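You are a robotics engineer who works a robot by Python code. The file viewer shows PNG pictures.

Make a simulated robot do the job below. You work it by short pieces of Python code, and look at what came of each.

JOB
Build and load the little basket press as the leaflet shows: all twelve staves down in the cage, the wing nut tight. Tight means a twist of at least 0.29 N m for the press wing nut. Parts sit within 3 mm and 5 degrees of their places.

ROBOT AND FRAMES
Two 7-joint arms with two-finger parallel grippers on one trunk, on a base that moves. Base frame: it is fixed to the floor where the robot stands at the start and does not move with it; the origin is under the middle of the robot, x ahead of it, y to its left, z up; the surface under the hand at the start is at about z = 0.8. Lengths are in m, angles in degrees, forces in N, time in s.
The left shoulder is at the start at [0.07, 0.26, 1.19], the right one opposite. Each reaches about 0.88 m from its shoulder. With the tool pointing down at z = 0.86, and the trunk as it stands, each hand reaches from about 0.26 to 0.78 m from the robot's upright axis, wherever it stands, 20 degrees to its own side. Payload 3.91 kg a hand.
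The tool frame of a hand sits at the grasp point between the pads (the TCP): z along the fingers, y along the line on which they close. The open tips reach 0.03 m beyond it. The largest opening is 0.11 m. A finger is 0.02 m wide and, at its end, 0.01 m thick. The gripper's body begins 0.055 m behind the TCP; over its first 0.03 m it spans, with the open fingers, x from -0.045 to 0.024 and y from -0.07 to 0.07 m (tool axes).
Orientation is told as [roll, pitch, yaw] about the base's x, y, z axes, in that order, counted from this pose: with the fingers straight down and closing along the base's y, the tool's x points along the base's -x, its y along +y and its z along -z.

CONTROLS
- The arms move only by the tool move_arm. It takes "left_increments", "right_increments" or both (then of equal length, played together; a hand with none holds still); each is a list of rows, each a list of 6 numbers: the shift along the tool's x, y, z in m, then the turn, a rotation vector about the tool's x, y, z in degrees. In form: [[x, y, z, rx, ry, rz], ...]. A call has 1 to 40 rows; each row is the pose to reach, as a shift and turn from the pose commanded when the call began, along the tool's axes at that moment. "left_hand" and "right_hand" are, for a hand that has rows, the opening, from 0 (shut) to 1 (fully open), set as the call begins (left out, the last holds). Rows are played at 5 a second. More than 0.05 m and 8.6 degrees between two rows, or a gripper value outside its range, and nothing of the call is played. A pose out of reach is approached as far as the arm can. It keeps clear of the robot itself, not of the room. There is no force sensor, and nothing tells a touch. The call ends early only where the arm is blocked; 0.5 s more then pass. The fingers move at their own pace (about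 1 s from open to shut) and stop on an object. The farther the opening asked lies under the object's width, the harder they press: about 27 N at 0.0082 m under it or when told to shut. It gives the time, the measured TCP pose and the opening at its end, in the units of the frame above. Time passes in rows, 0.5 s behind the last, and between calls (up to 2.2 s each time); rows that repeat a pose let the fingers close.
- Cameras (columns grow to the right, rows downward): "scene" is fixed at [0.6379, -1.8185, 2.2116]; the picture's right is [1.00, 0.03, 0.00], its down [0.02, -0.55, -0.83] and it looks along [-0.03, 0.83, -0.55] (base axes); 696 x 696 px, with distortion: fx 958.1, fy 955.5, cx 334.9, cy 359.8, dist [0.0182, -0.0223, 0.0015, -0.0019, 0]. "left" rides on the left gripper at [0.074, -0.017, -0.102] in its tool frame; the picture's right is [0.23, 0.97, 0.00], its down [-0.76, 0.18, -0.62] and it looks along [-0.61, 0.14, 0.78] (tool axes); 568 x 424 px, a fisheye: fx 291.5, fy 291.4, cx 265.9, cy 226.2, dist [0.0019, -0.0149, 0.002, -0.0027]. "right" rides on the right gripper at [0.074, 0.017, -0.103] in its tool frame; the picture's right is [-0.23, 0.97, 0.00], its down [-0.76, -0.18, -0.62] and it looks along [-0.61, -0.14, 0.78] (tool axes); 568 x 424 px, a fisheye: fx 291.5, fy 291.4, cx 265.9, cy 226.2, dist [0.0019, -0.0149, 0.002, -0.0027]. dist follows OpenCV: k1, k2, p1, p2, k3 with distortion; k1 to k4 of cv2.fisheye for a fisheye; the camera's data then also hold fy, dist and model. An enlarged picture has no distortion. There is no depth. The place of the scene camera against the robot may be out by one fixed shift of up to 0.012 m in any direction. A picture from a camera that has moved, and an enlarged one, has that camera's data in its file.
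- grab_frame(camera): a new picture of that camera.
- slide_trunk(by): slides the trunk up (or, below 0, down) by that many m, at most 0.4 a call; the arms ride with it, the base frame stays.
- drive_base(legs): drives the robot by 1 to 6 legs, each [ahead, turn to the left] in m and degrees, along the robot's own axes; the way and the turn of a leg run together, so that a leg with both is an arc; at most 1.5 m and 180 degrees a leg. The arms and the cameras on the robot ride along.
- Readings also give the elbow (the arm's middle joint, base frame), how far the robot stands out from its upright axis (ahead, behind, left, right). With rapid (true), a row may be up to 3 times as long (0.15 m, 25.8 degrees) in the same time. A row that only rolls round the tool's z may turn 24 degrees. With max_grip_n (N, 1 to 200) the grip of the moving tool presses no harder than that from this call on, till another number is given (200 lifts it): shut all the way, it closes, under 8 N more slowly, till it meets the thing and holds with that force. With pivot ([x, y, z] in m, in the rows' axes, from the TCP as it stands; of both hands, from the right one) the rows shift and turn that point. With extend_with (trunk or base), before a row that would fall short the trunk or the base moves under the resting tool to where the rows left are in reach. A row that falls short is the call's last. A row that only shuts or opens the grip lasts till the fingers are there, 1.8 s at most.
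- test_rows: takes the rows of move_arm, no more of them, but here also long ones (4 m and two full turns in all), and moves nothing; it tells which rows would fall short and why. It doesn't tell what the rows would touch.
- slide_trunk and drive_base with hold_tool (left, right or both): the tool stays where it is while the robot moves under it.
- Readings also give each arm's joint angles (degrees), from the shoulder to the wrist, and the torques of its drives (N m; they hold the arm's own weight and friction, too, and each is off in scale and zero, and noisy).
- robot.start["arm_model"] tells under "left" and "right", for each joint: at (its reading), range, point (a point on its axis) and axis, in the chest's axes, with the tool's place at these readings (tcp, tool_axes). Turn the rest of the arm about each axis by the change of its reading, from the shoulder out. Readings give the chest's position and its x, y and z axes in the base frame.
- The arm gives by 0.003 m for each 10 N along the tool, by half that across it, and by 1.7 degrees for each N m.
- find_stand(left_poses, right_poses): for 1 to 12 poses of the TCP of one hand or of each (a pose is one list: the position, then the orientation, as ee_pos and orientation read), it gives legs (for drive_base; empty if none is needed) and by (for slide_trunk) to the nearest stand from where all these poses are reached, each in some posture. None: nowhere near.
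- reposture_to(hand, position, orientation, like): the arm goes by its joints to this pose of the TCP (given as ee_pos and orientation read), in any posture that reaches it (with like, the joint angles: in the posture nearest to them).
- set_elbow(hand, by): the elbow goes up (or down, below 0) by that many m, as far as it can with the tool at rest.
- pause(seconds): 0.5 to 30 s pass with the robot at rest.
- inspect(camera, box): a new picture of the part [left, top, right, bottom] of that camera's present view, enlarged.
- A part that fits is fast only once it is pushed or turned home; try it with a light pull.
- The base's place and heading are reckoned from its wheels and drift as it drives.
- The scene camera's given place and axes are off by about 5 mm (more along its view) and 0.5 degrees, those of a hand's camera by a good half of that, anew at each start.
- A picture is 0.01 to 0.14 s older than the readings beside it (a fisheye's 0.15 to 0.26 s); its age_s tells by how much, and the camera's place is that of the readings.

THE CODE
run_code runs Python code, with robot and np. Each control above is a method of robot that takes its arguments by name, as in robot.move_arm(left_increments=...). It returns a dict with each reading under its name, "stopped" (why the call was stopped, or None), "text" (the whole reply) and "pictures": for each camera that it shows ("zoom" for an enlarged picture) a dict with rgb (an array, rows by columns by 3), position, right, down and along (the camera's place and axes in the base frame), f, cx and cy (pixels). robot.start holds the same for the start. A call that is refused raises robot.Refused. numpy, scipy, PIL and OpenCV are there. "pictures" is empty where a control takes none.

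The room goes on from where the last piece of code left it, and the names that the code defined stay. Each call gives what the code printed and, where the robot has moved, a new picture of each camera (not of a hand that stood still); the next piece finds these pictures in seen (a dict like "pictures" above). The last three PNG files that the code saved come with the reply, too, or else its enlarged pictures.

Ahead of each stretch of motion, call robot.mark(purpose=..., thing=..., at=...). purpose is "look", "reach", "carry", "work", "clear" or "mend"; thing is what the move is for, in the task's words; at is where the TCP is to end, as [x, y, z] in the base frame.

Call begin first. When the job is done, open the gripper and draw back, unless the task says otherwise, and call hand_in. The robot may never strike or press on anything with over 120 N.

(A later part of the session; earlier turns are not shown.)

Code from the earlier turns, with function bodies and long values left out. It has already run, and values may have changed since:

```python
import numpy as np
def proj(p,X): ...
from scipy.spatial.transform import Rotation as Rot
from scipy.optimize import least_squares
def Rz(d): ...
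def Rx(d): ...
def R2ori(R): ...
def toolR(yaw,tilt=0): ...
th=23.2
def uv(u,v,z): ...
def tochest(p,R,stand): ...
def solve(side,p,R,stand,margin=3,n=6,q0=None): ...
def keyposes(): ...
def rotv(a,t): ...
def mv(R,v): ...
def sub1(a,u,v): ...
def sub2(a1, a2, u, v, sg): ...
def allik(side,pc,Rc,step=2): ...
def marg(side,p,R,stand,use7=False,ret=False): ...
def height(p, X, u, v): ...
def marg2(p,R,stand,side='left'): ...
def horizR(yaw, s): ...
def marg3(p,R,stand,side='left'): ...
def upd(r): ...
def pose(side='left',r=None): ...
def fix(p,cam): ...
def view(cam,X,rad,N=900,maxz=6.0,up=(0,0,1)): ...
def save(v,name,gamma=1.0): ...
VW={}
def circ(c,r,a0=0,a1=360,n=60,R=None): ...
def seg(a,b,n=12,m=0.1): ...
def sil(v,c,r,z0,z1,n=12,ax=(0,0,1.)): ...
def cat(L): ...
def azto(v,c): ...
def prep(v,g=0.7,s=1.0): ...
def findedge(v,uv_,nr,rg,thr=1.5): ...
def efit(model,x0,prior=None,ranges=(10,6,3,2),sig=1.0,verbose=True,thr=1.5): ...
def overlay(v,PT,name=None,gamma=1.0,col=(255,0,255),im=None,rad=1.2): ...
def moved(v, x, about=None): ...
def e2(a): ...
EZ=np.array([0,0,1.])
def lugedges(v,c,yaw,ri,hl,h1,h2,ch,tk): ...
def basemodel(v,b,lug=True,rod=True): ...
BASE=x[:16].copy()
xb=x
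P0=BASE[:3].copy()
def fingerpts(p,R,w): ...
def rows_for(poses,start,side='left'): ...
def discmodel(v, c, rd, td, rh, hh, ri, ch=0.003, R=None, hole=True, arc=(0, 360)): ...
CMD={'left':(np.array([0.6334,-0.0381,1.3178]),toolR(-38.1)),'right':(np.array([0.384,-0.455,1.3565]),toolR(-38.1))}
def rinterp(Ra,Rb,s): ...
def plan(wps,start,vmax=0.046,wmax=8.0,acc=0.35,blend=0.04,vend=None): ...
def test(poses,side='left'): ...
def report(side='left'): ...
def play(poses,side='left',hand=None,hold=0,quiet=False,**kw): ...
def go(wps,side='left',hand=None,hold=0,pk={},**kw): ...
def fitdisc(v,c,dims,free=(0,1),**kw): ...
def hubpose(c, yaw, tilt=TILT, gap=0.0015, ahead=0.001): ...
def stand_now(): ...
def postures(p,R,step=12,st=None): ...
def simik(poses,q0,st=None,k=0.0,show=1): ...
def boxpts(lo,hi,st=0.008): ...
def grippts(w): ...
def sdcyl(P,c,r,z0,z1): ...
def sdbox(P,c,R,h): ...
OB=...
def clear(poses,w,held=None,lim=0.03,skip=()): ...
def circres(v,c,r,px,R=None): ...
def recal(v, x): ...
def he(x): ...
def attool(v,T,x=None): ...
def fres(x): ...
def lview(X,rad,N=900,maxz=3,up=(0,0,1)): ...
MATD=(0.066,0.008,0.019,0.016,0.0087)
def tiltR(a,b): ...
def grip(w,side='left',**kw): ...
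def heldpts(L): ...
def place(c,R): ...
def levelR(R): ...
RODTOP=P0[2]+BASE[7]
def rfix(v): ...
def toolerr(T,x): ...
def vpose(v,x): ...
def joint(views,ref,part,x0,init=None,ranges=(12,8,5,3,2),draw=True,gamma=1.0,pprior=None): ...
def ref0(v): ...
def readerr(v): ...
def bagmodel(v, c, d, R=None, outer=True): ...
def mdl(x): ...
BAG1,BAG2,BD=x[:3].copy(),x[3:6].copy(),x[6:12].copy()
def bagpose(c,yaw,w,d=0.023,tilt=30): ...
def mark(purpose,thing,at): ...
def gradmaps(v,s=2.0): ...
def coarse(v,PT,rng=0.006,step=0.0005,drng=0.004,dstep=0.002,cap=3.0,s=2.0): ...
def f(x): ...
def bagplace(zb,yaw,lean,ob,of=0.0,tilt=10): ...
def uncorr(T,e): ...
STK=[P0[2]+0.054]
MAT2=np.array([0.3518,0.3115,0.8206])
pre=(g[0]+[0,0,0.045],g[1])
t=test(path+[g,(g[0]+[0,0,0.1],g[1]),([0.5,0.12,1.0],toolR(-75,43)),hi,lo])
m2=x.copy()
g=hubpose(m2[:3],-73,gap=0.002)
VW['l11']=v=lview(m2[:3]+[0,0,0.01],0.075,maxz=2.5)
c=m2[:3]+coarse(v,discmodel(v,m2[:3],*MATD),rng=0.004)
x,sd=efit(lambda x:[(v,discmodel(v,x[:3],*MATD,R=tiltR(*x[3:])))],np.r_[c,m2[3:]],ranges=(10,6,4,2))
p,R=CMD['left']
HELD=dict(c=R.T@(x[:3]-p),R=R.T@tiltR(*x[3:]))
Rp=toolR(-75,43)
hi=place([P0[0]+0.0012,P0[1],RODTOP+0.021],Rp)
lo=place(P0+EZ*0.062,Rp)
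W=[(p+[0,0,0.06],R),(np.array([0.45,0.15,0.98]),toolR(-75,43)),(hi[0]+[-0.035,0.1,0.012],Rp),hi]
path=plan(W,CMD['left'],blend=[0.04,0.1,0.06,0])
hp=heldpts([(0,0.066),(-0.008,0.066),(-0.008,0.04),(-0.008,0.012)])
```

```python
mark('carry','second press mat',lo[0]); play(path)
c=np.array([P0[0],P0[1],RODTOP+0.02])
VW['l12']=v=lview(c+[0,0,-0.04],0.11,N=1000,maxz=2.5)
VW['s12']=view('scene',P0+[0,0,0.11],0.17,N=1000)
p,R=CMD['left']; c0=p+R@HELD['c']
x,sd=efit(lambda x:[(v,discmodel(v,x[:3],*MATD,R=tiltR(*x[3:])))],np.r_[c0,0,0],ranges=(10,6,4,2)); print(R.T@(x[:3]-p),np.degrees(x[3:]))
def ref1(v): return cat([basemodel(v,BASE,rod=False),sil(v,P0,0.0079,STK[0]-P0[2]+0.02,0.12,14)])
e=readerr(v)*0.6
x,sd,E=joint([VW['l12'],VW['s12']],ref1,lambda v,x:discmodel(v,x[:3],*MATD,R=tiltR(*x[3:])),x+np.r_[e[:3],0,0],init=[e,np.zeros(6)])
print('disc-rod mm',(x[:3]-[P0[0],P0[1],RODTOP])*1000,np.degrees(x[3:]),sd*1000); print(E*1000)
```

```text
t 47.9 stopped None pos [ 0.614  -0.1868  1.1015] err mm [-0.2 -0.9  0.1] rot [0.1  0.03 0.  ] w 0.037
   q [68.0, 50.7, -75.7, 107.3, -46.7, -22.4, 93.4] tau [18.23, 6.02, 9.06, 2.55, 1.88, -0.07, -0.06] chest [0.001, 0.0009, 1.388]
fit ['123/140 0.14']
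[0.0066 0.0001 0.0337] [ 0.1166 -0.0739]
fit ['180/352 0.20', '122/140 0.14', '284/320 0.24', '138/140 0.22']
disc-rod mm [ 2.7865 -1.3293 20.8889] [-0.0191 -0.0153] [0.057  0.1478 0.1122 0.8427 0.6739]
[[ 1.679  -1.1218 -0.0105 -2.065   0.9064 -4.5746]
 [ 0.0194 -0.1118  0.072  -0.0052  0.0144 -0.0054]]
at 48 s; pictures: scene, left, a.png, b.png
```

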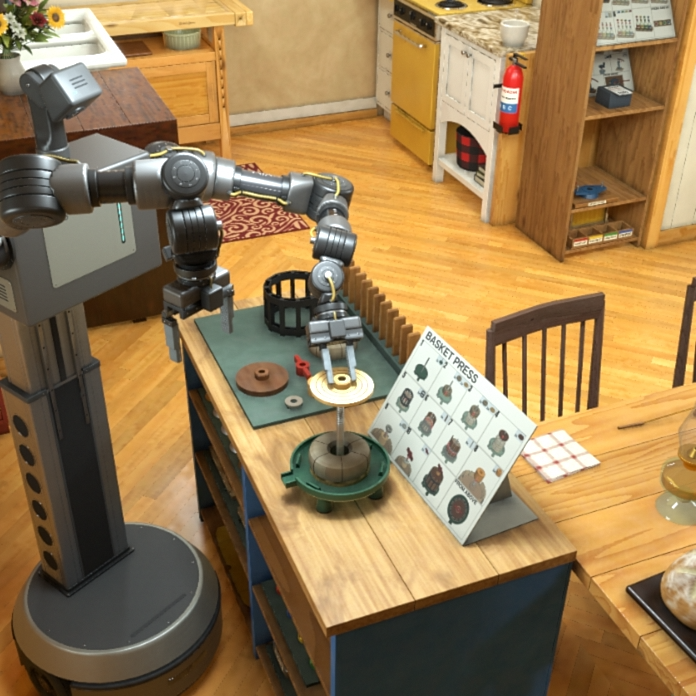

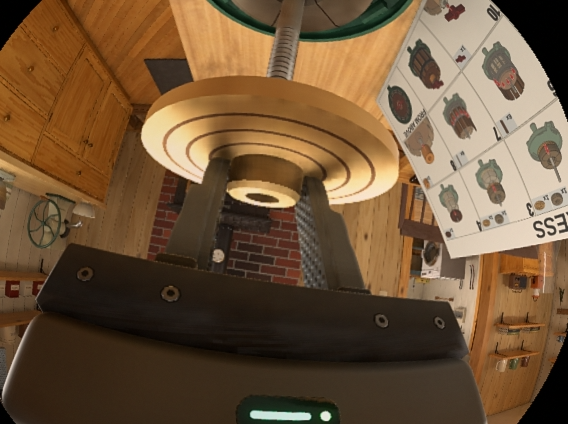

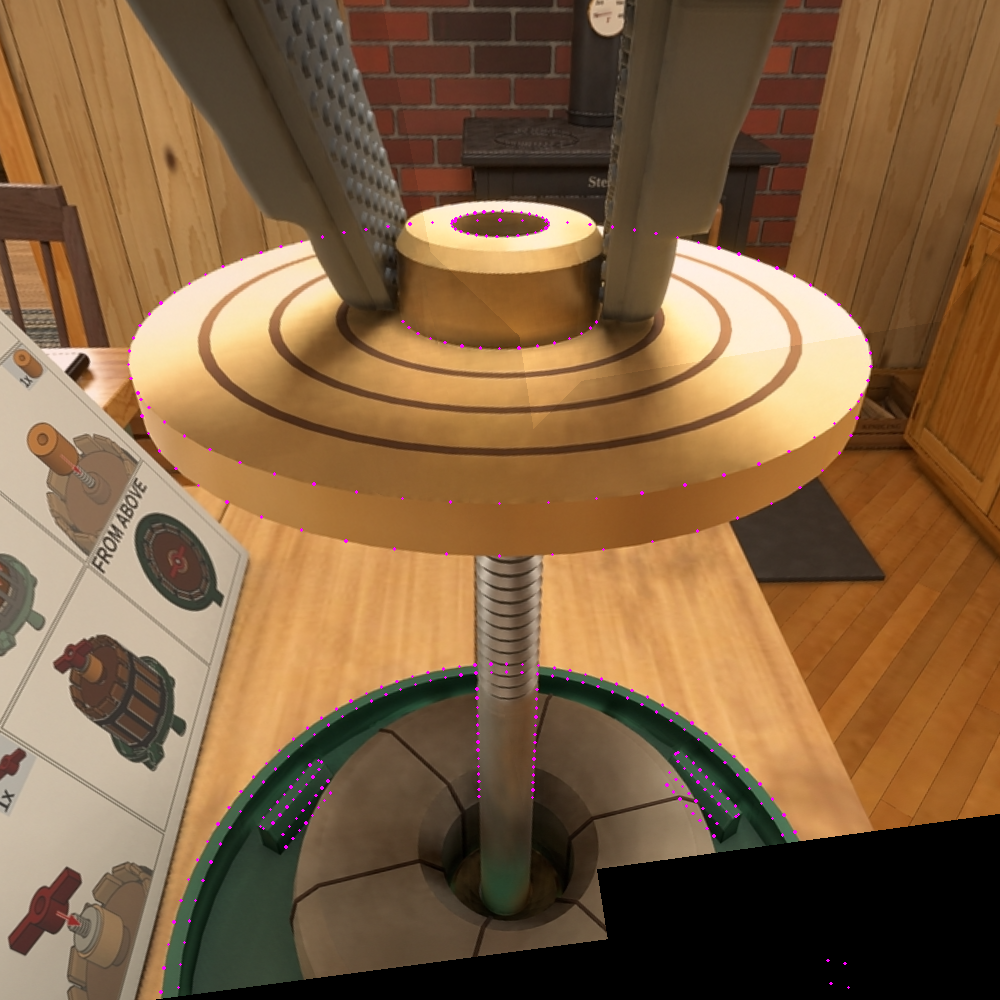

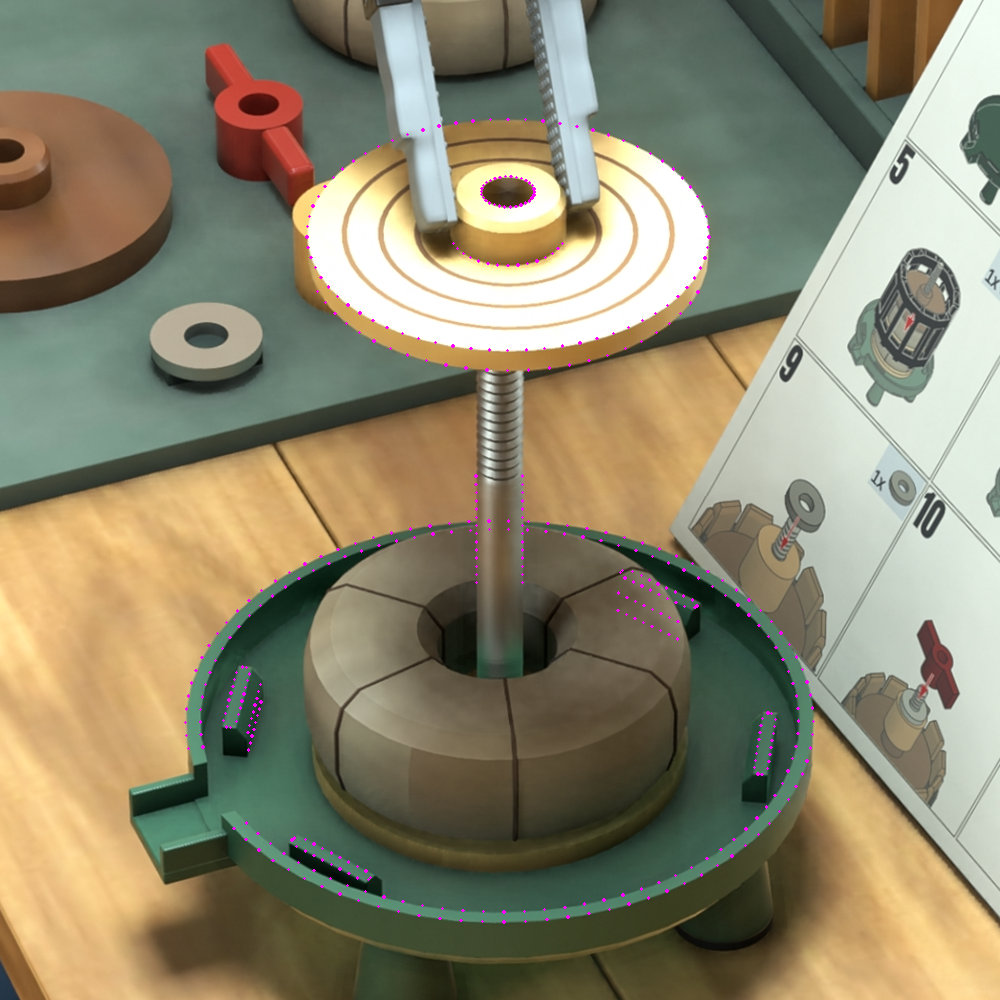

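```python
p,R=CMD['left']; d=np.array([P0[0]-x[0],P0[1]-x[1],-0.009])
go([(p+d,R)],pk=dict(vmax=0.006))
def measure_disc(dims,c0,prevE,ref=None,N=900):
    v=lview(np.array(c0)+[0,0,-0.04],0.11,N=N,maxz=2.5); s=view('scene',P0+[0,0,0.11],0.17,N=N)
    x,sd,E=joint([v,s],ref or ref1,lambda v,x:discmodel(v,x[:3],*dims,R=tiltR(*x[3:])),np.r_[c0,0,0],init=[prevE,np.zeros(6)])
    print('disc-rod mm',(x[:3]-[P0[0],P0[1],RODTOP])*1000,np.degrees(x[3:])); print(E[0]*1000,'read',readerr(v)*1000,'cam',(v['raw']['position']-v['position'])*1000); return x,E
x,E=measure_disc(MATD,x[:3]+d,E[0])
```

```text
t 48.7 stopped None pos [ 0.6101 -0.186   1.0924] err mm [-1.3 -1.4 -0. ] rot [0.1  0.03 0.  ] w 0.037
   q [66.8, 50.7, -75.9, 107.6, -45.5, -23.3, 92.7] tau [18.35, 5.36, 8.85, 2.42, 1.88, -0.04, -0.07] chest [0.0009, 0.0011, 1.388]
fit ['181/352 0.36', '125/140 0.14', '284/320 0.22', '137/140 0.22']
disc-rod mm [-0.851  -0.4589 13.0544] [-0.1198 -0.1932]
[ 0.7219 -1.5163  1.1188 -4.0427 -2.2895 -3.0258] read [-1.2743 -1.4008 -0.0026  1.6859  0.4517  0.    ] cam [-1.036  -0.7749  1.3149]
at 49 s; pictures: scene, left, a.png, b.png
```

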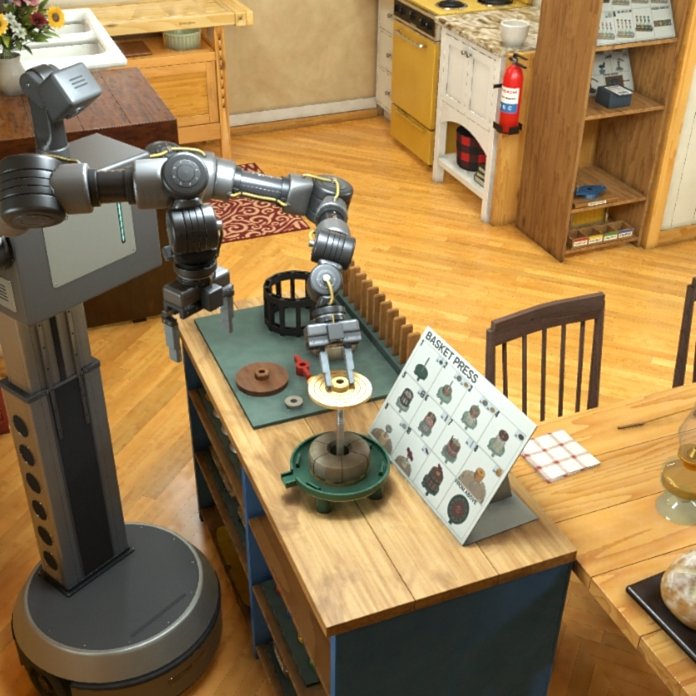

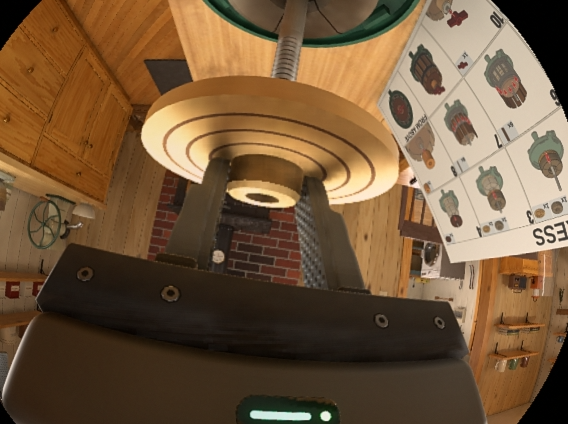

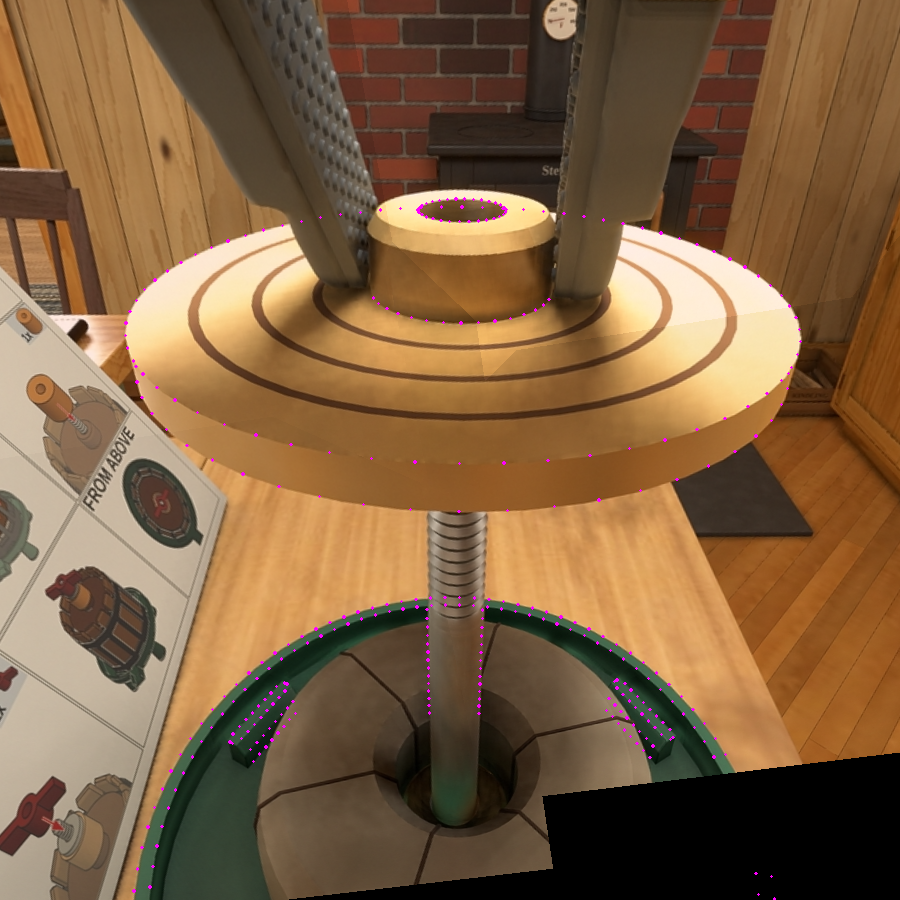

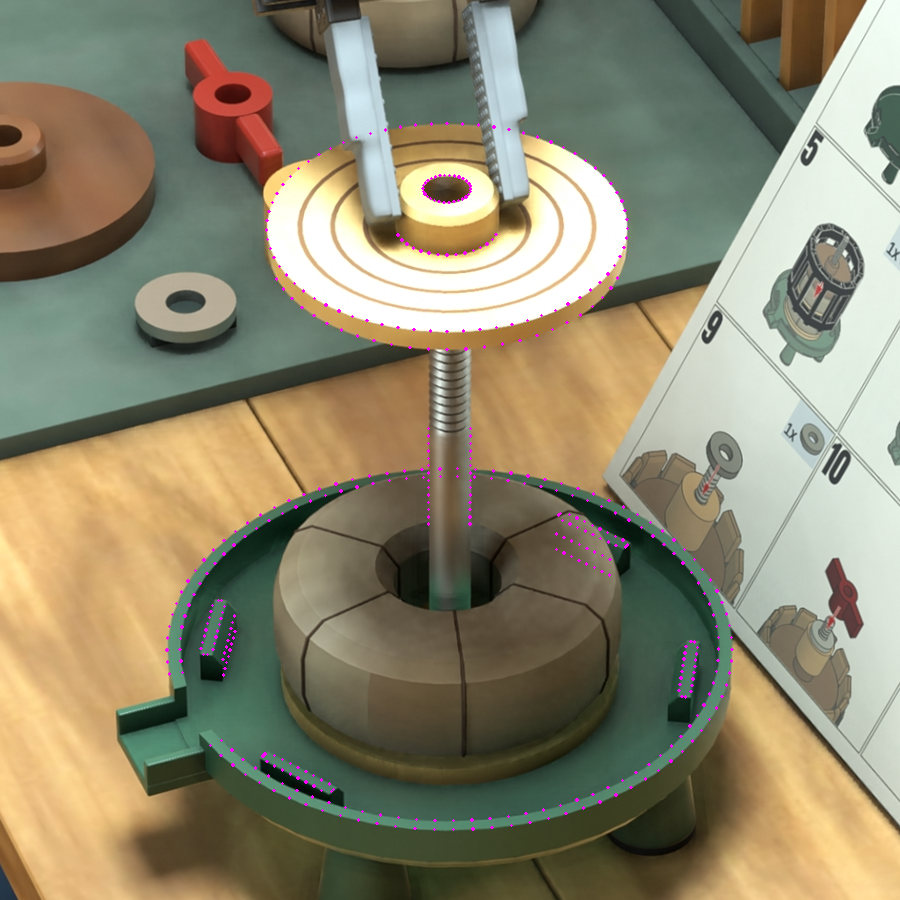

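```python
p,R=CMD['left']; d=np.array([0.0006,0.0004,0]); dz=(P0[2]+0.0617)-x[2]
go([(p+d+[0,0,-0.003],R,0.008),(p+d+[0,0,-0.022],R,0.008),(p+d+[0,0,dz+0.012],R,0.025),(p+d+[0,0,dz],R,0.006)],pk=dict(blend=0.002))
s=view('scene',P0+[0,0,0.05],0.125,N=800)
x,sd,E=joint([s],lambda v:basemodel(v,BASE,rod=False),lambda v,x:discmodel(v,[x[0],P0[1],x[1]],*MATD),[P0[0],P0[2]+0.062])
print((x-[P0[0],P0[2]+0.062])*1000,E*1000)
```

```text
t 51.2 stopped None pos [ 0.6115 -0.1866  0.9411] err mm [-0.5 -2.4  1.2] rot [-0.1  -0.03 -0.1 ] w 0.037
   q [51.3, 45.0, -80.5, 91.3, -23.8, -20.6, 72.5] tau [16.51, 7.11, 7.43, 3.22, 1.36, 0.31, -0.06] chest [-0.001, -0.0004, 1.3875]
fit ['225/292 0.23', '126/140 0.20']
[-0.8992 -0.293 ] [[ 0.0308 -0.0795  0.0384 -0.0067 -0.0023 -0.0122]]
at 51 s; pictures: scene, left, a.png
```

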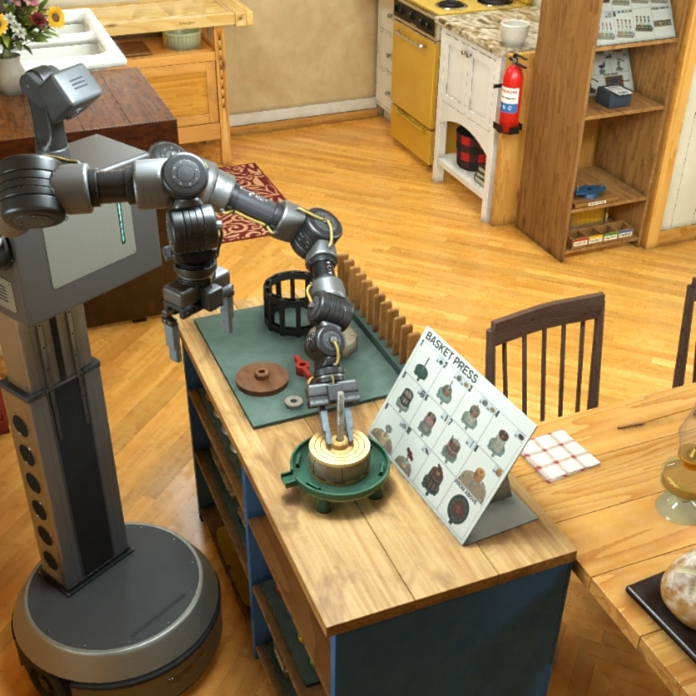

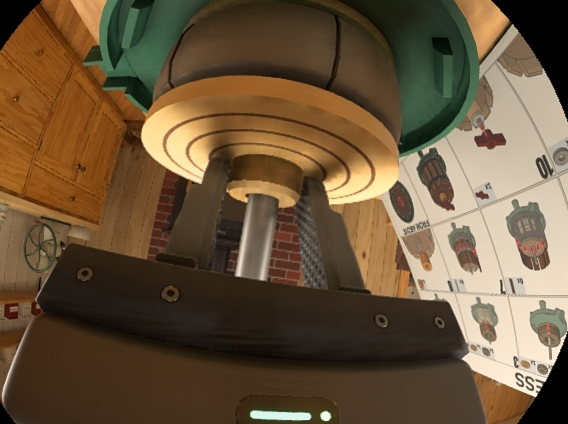

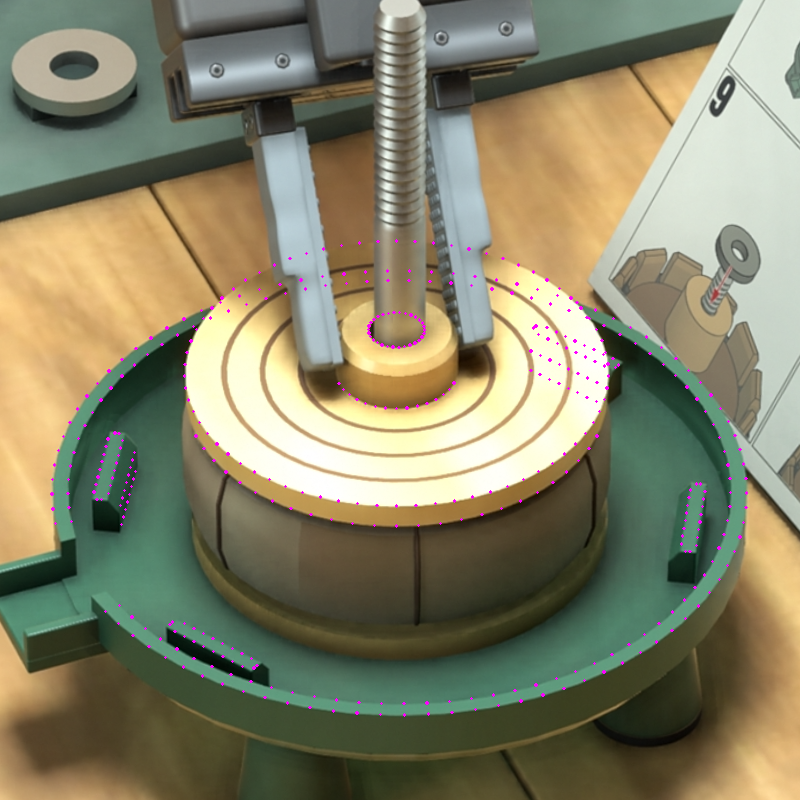

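```python
STK[0]=P0[2]+0.062
def bagpose2(c,yaw,s,d=0.017):
    R=toolR(yaw,0); return np.array(c)-EZ*d-s*e2(yaw+90)*0.0428-R@[0,0,0.03],R
gb=bagpose2(BAG2+[0.0005,0.001,0],-67,-1); preb=(gb[0]+[0,0,0.045],gb[1])
p,R=CMD['left']
W=[(p-R[:,2]*0.07,R,0.025),(np.array([0.60,0.1,0.99]),toolR(-70,12)),preb]
path=plan(W,CMD['left'],blend=[0.03,0.08,0]); clear(path,0.06,skip=('tray',)); clear([gb],0.06)
HELD=dict(c=np.array([0,-0.0435,0.0165]),R=Rx(-3)@np.diag([-1.,1,-1])); print(HELD['R'][:,2])
def bagplace(zb,yaw,lean,ob,s=-1,of=0.0,tilt=0):
    f=e2(yaw); l=e2(yaw+90)*s; Rl=Rot.from_rotvec(f*np.radians(lean*s)).as_matrix()
    R=Rl@toolR(yaw,tilt); n=R@HELD['R'][:,2]
    return place(np.array([P0[0],P0[1],zb])-l*ob+f*of+n*0.046,R)
for yw in (-75,-45,-110):
    hi=bagplace(RODTOP+0.015,yw,12,0.002); lo=bagplace(STK[0]+0.01,yw,12,0.0)
    print(yw,(hi[1]@HELD['R'])[:,2],marg3(*hi,stand_now()),test(path+[gb,(gb[0]+[0,0,0.15],gb[1]),hi,lo]))
```

```text
clear: {'finger-rod': (np.float64(21.4), 0), 'finger-stack': (np.float64(7.4), 0), 'body-rod': (np.float64(25.8), 0), 'finger-staves': (np.float64(26.7), 15), 'finger-bag2': (np.float64(28.2), 15), 'body-staves': (np.float64(26.6), 15)} of 16
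clear: {'finger-staves': (np.float64(25.1), 0), 'finger-bag2': (np.float64(-16.8), 0), 'body-staves': (np.float64(16.0), 0)} of 1
[ 0.     -0.0523 -0.9986]
-75 [0.1511 0.0405 0.9877] (np.float64(18.0), array([ 101.0367,   17.5535, -127.8792,   54.6883,  -66.    ,   40.0958,   92.9924])) every row is in reach
-45 [0.1106 0.1106 0.9877] (np.float64(24.00000000000002), array([ 103.1945,   29.3109, -121.8852,   74.6243,  -60.    ,   26.8449,  131.7859])) every row is in reach
-110 [ 0.147  -0.0535  0.9877] (np.float64(-0.4252103005239323), array([  80.1095,    5.5168,   15.5856,    1.5748,  -74.    , -102.5214,   -3.5988])) left hand would fall short: row 20 (row 20: joint 3 at its end (1 is at the shoulder); short by 0.072 m and 0.0 degrees; another posture of the arm reaches the last pose; with extend_with the robot looks for a place from which the rows are in reach)
at 51 s; pictures: scene
```

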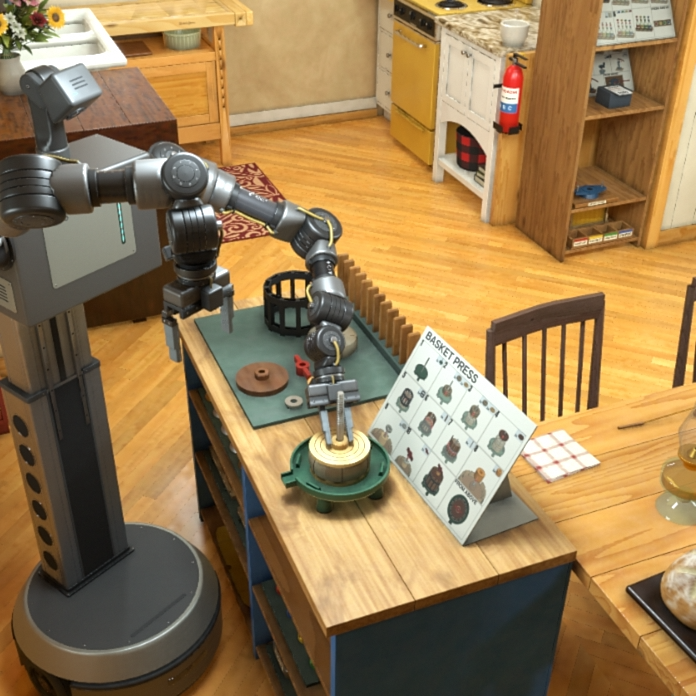

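```python
gb=bagpose2(BAG2+[0.0005,0.001,0],-50,-1); preb=(gb[0]+[0,0,0.04],gb[1])
W=[(p-R[:,2]*0.07,R,0.025),(np.array([0.60,0.1,0.99]),toolR(-60,12)),(preb[0]+[0,-0.015,0.025],preb[1]),preb+(0.012,)]
path=plan(W,CMD['left'],blend=[0.03,0.08,0.015,0]); clear(path,0.06,skip=('tray',)); clear([gb],0.06)
hi=bagplace(RODTOP+0.015,-50,12,0.002); lo=bagplace(STK[0]+0.01,-50,12,0.0)
t=test(path+[gb,(gb[0]+[0,0,0.15],gb[1]),hi,lo]); assert t.startswith('every'),t
mark('clear','second press mat',CMD['left'][0]); grip(0.54,quiet=True)
mark('reach','second pomace bag',gb[0]); play(path)
VW['l13']=v=lview(BAG2,0.08,maxz=2.5)
c=BAG2+coarse(v,bagmodel(v,BAG2,BD))
x,sd=efit(lambda x:[(v,bagmodel(v,x[:3],BD,R=tiltR(*x[3:])))],np.r_[c,0,0],ranges=(8,5,3,2),thr=0.6); print(x,np.degrees(x[3:]))
overlay(v,bagmodel(v,x[:3],BD,R=tiltR(*x[3:])),'a.png'); b2=x.copy()
VW['l13_st']=lview(uv(0.803,0.02,0.89),0.11,N=1000,maxz=3); save(VW['l13_st'],'b.png',0.7)
```

```text
clear: {'finger-rod': (np.float64(21.4), 0), 'finger-stack': (np.float64(7.4), 0), 'body-rod': (np.float64(25.8), 0), 'finger-staves': (np.float64(25.8), 17), 'body-staves': (np.float64(21.0), 17), 'finger-bag2': (np.float64(23.2), 17)} of 18
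clear: {'finger-staves': (np.float64(25.5), 0), 'finger-bag2': (np.float64(-16.8), 0), 'body-staves': (np.float64(13.4), 0)} of 1
t 56.1 stopped None pos [0.6182 0.3636 0.9121] err mm [-1.1 -1.4  0.9] rot [-0.15 -0.13  0.  ] w 0.0587
   q [42.5, 87.1, -89.8, 87.1, -42.6, 0.0, 78.1] tau [6.28, 19.36, 5.4, -0.09, 0.18, -0.06, -0.01] chest [-0.0004, -0.0002, 1.3868]
fit ['132/148 0.32']
[ 0.5845  0.3375  0.8586  0.0059 -0.0005] [ 0.3373 -0.0274]
at 56 s; pictures: scene, left, a.png, b.png
```

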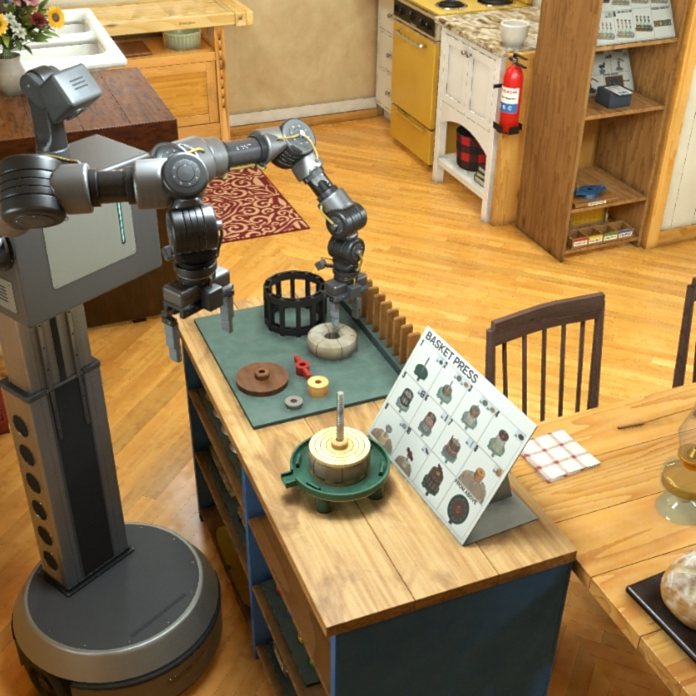

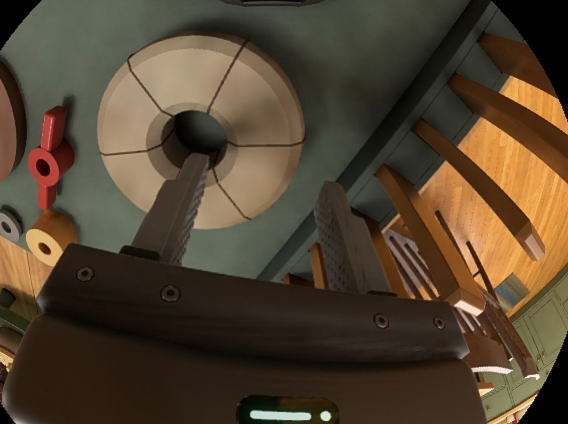

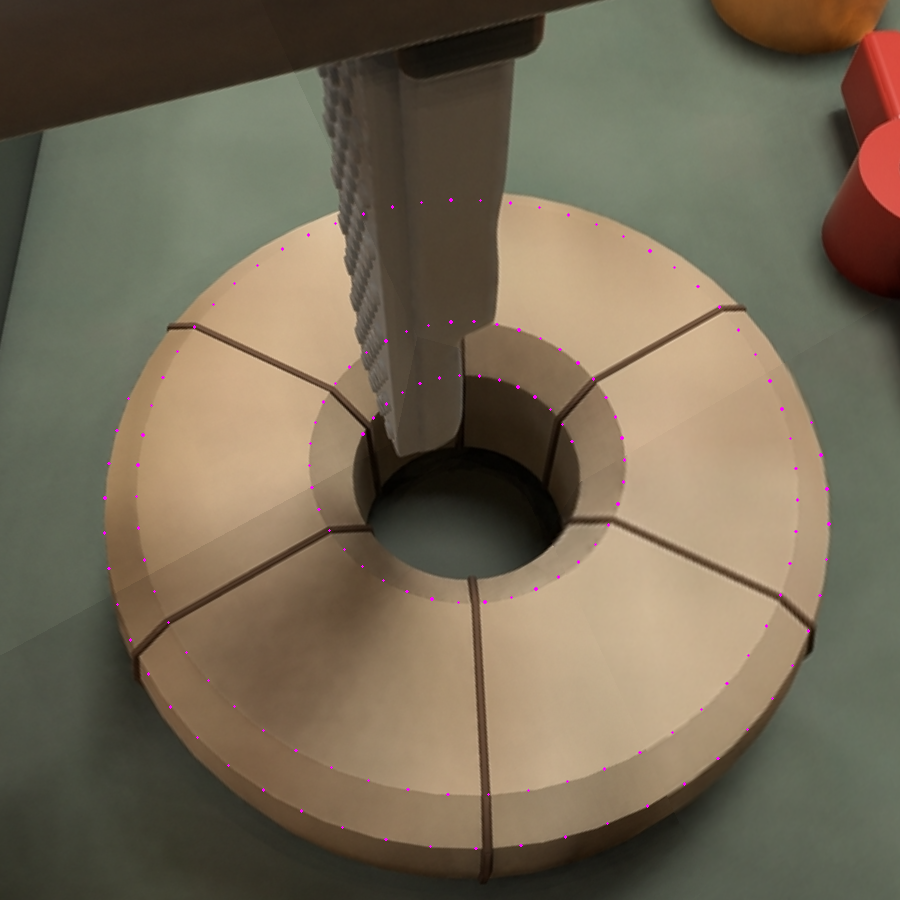

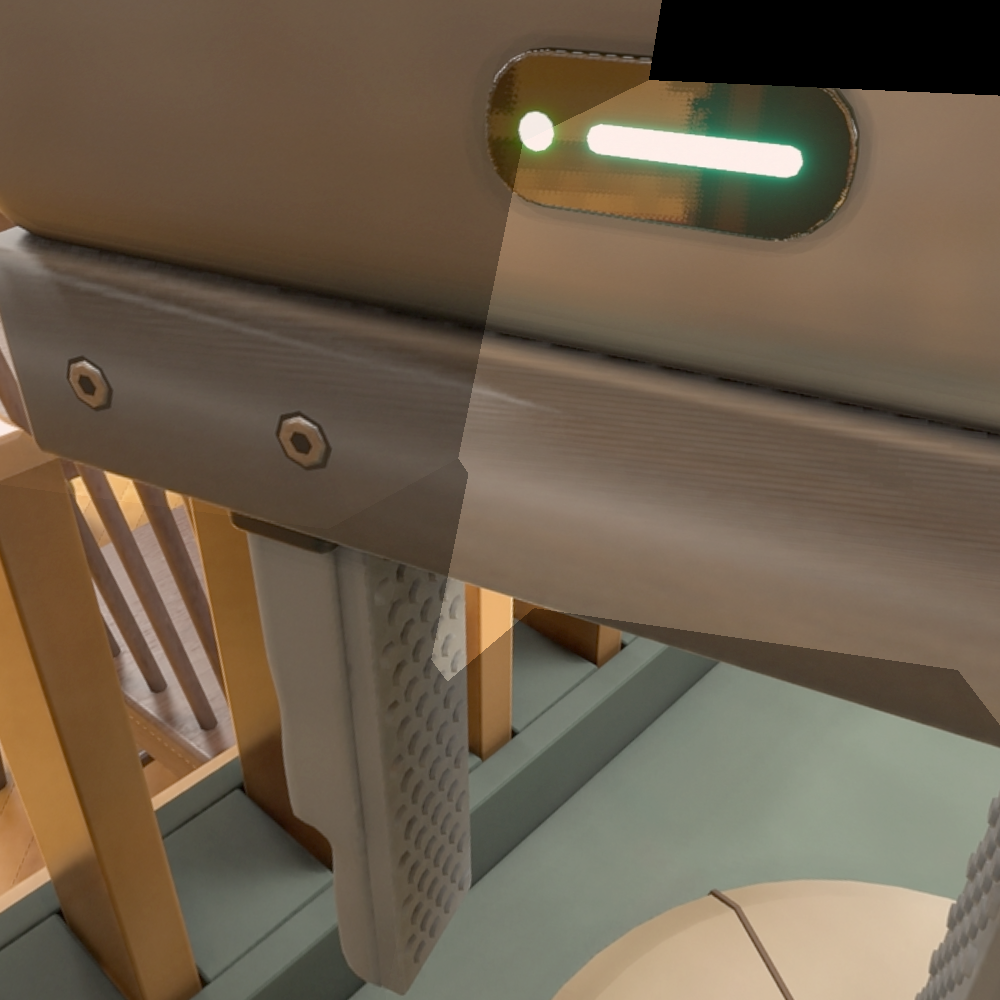

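```python
def stavemodel(v,c,R,d,top=True,L0=0.005,L1=0.10,n=10):
    # c: centre of the top face; R: x across the width, y across the thickness, z up; d=(half width, half thickness, chamfer in, chamfer down)
    c=np.array(c); cam=R.T@(v['position']-c); hw,ht,ci,cd=d[:4]; W=lambda *a:c+R@np.array(a); L=[]
    vx=np.sign(cam[0]) if abs(cam[0])>hw else 0; vy=np.sign(cam[1]) if abs(cam[1])>ht else 0
    for sx in (1,-1):
        for sy in (1,-1):
            if sx==vx or sy==vy: L.append(seg(W(sx*hw,sy*ht,-L0),W(sx*hw,sy*ht,-L1),n,0))
    if top:
        for sy in (1,-1): L.append(seg(W(-hw+ci,sy*(ht-ci),0),W(hw-ci,sy*(ht-ci),0),6))
        for sx in (1,-1): L.append(seg(W(sx*(hw-ci),-ht+ci,0),W(sx*(hw-ci),ht-ci,0),2,0.3))
        if vy: L.append(seg(W(-hw,vy*ht,-cd),W(hw,vy*ht,-cd),6))
        if vx: L.append(seg(W(vx*hw,-ht,-cd),W(vx*hw,ht,-cd),3,0.25))
    return cat(L)
v5=attool(VW['l5_st'],VW['l5_st']['cmd']); vs=VW['s_staves']; v0=moved(VW['l0_staves'],xb[22:28])
SD=np.array([0.016,0.0045,0.002,0.004])
def rowc(x,k): return uv(x[0]+k*x[4],x[1]+k*x[2],x[3])
xr=np.array([0.805,-0.103,0.0395,0.948,0.0])
for v_,nm in ((v5,'a'),(vs,'b'),(v0,'c')): overlay(v_,cat([stavemodel(v_,rowc(xr,k),Rz(th),SD) for k in range(12 if nm!='a' else 5)]),nm+'.png',0.8)
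```

```text
at 56 s; pictures: a.png, b.png, c.png
```

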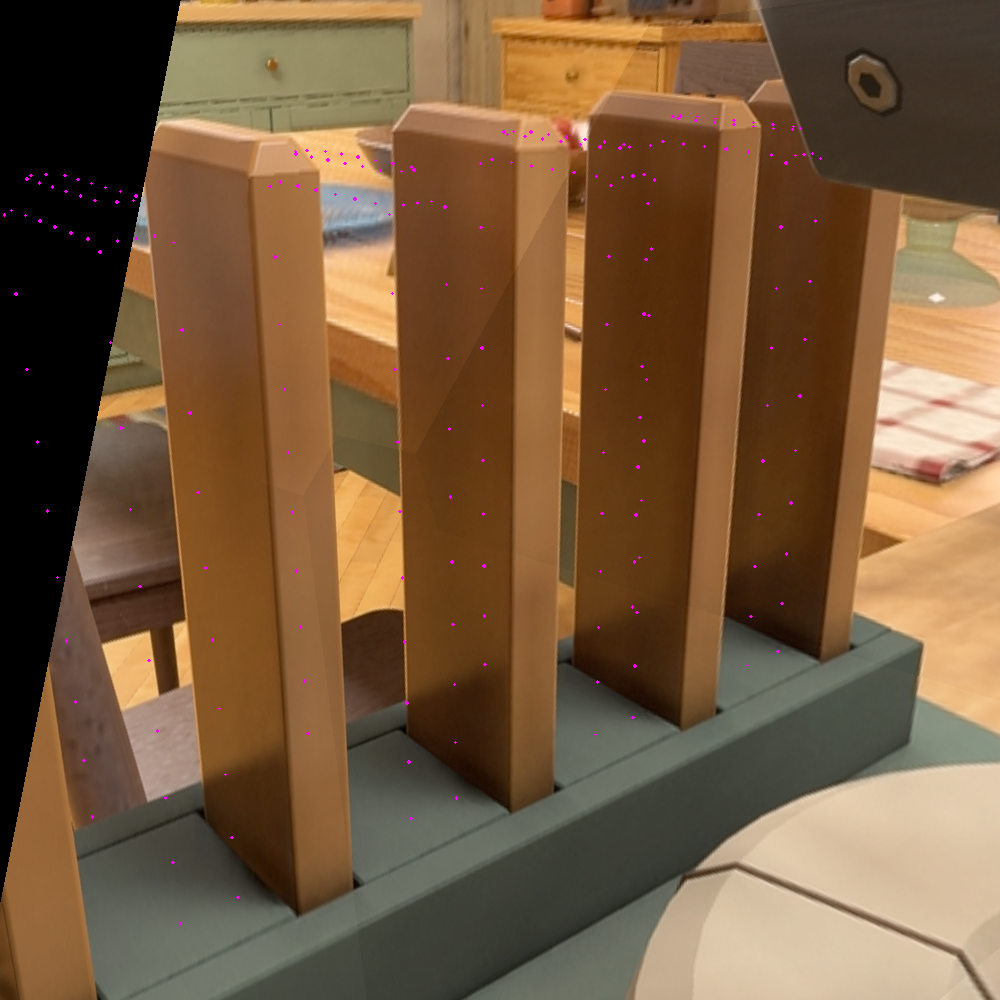

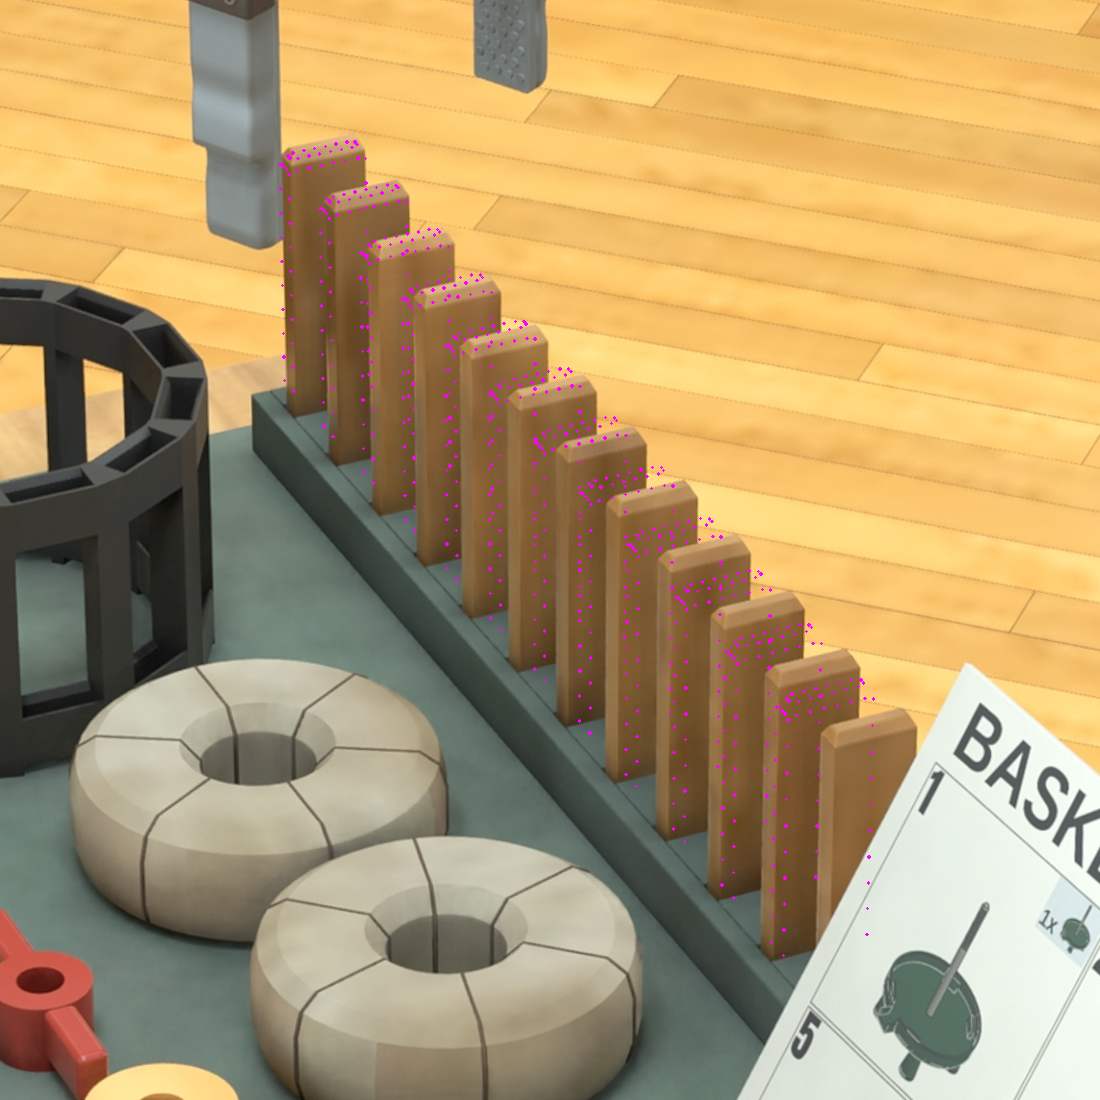

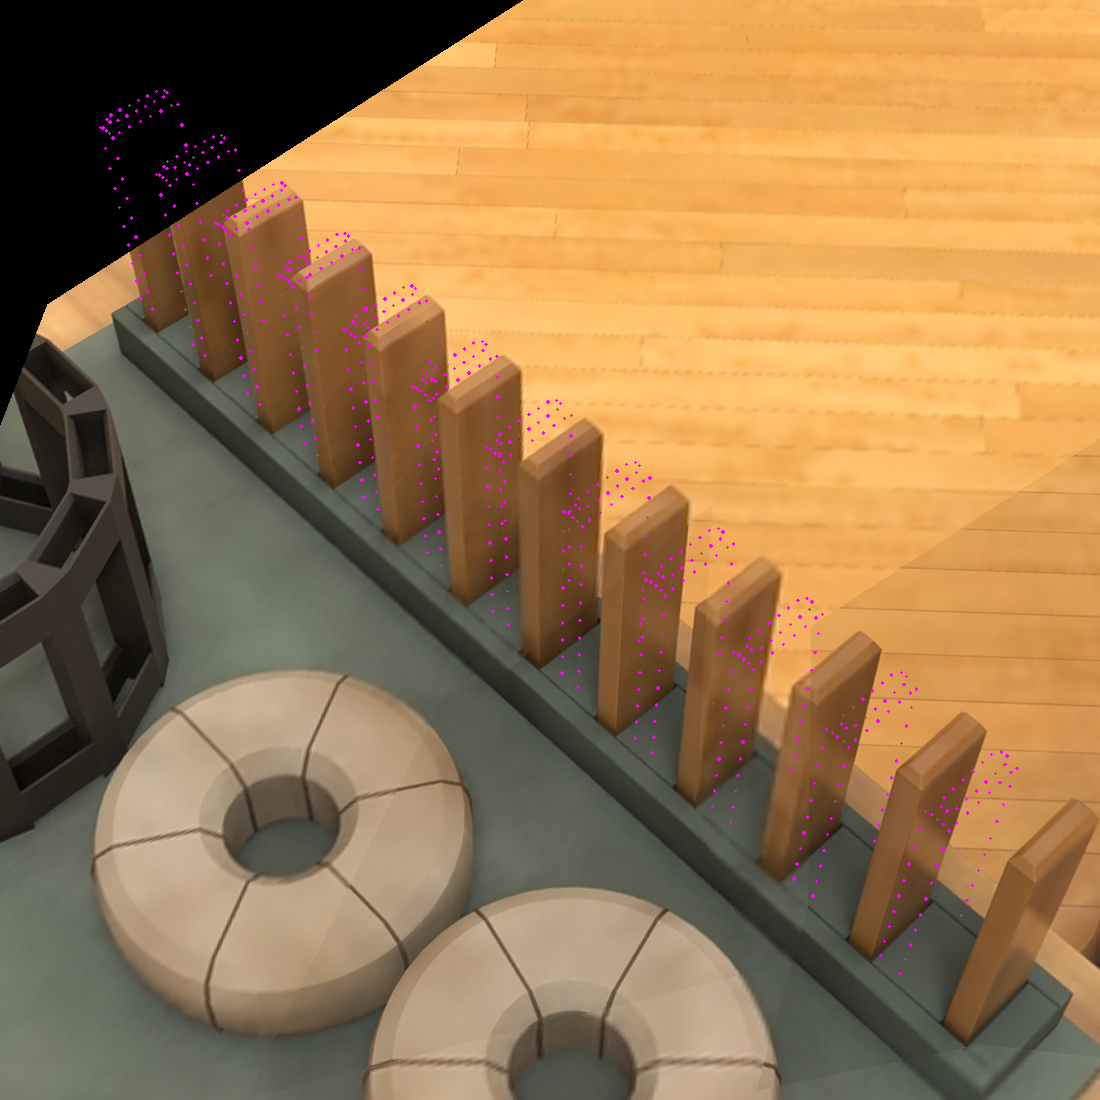

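```python
ob=[(vs,0,(868,720)),(vs,11,(324,146)),(v0,0,(1047,832)),(v0,9,(262,203)),(v5,1,(668,96)),(v5,2,(468,110)),(v5,3,(228,132))]
s=least_squares(lambda x:np.concatenate([proj(v_,rowc(x,k))-px for v_,k,px in ob]),xr,x_scale=1e-3); print(s.x,s.fun); xr=s.x
def mdl(x):
    o=[]
    for v_,ks in ((attool(VW['l5_st'],toolerr(VW['l5_st']['cmd'],x[10:16])),range(1,4)),(vs,range(12)),(moved(v0,x[16:22]),range(10))):
        o.append((v_,cat([stavemodel(v_,rowc(x,k),Rz(th+np.degrees(x[9])),x[5:9],L1=0.1 if v_['cam']=='left' else 0.02) for k in ks])))
    return o
x,sd=efit(mdl,np.r_[xr,0.017,0.005,0.0025,0.004,0,np.zeros(12)],prior=lambda x:np.r_[x[10:13]/0.002,x[13:16]/0.005,x[16:19]/0.0005,x[19:]/0.001],ranges=(10,6,4,3,2)); print(x[:10],sd[:10]*1000,x[10:]*1000)
xr=x[:5].copy(); SD=x[5:9].copy(); SYAW=th+np.degrees(x[9]); print(SYAW)
for (v_,PT),nm in zip(mdl(x),'abc'): overlay(v_,PT,nm+'.png',0.8)
OB['staves']=lambda P:sdbox(P,rowc(xr,5.5)-[0,0,0.075],Rz(th),np.array([SD[0]+0.001,5.5*xr[2]+0.006,0.075]))
gb=bagpose2(b2[:3],-50,-1); clear([gb],0.059)
```

```text
[ 0.8065 -0.1293  0.0414  0.953  -0.0003] [-3.6402 -5.6926 -1.0598 -1.0942  5.0389 -5.7011  2.3494  0.2119  1.1763  1.0126  6.2178  2.7082 -3.7649  0.8336]
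fit ['126/165 0.46', '627/660 0.33', '507/550 0.34']
[ 0.8073 -0.1309  0.0419  0.9518 -0.0003  0.0155  0.005   0.0023  0.004   0.0131] [0.2425 0.4548 0.0202 0.3306 0.0085 0.0233 0.0208 0.0356 0.0444 1.9776] [-0.0566 -0.7411 -0.368  -7.1961  5.0777  6.0429  0.1826  0.1375  0.2121  0.9861 -0.0207 -1.1101]
23.953340190169172
clear: {'finger-bag2': (np.float64(-16.4), 0), 'body-staves': (np.float64(17.6), 0)} of 1
at 56 s; pictures: a.png, b.png, c.png
```

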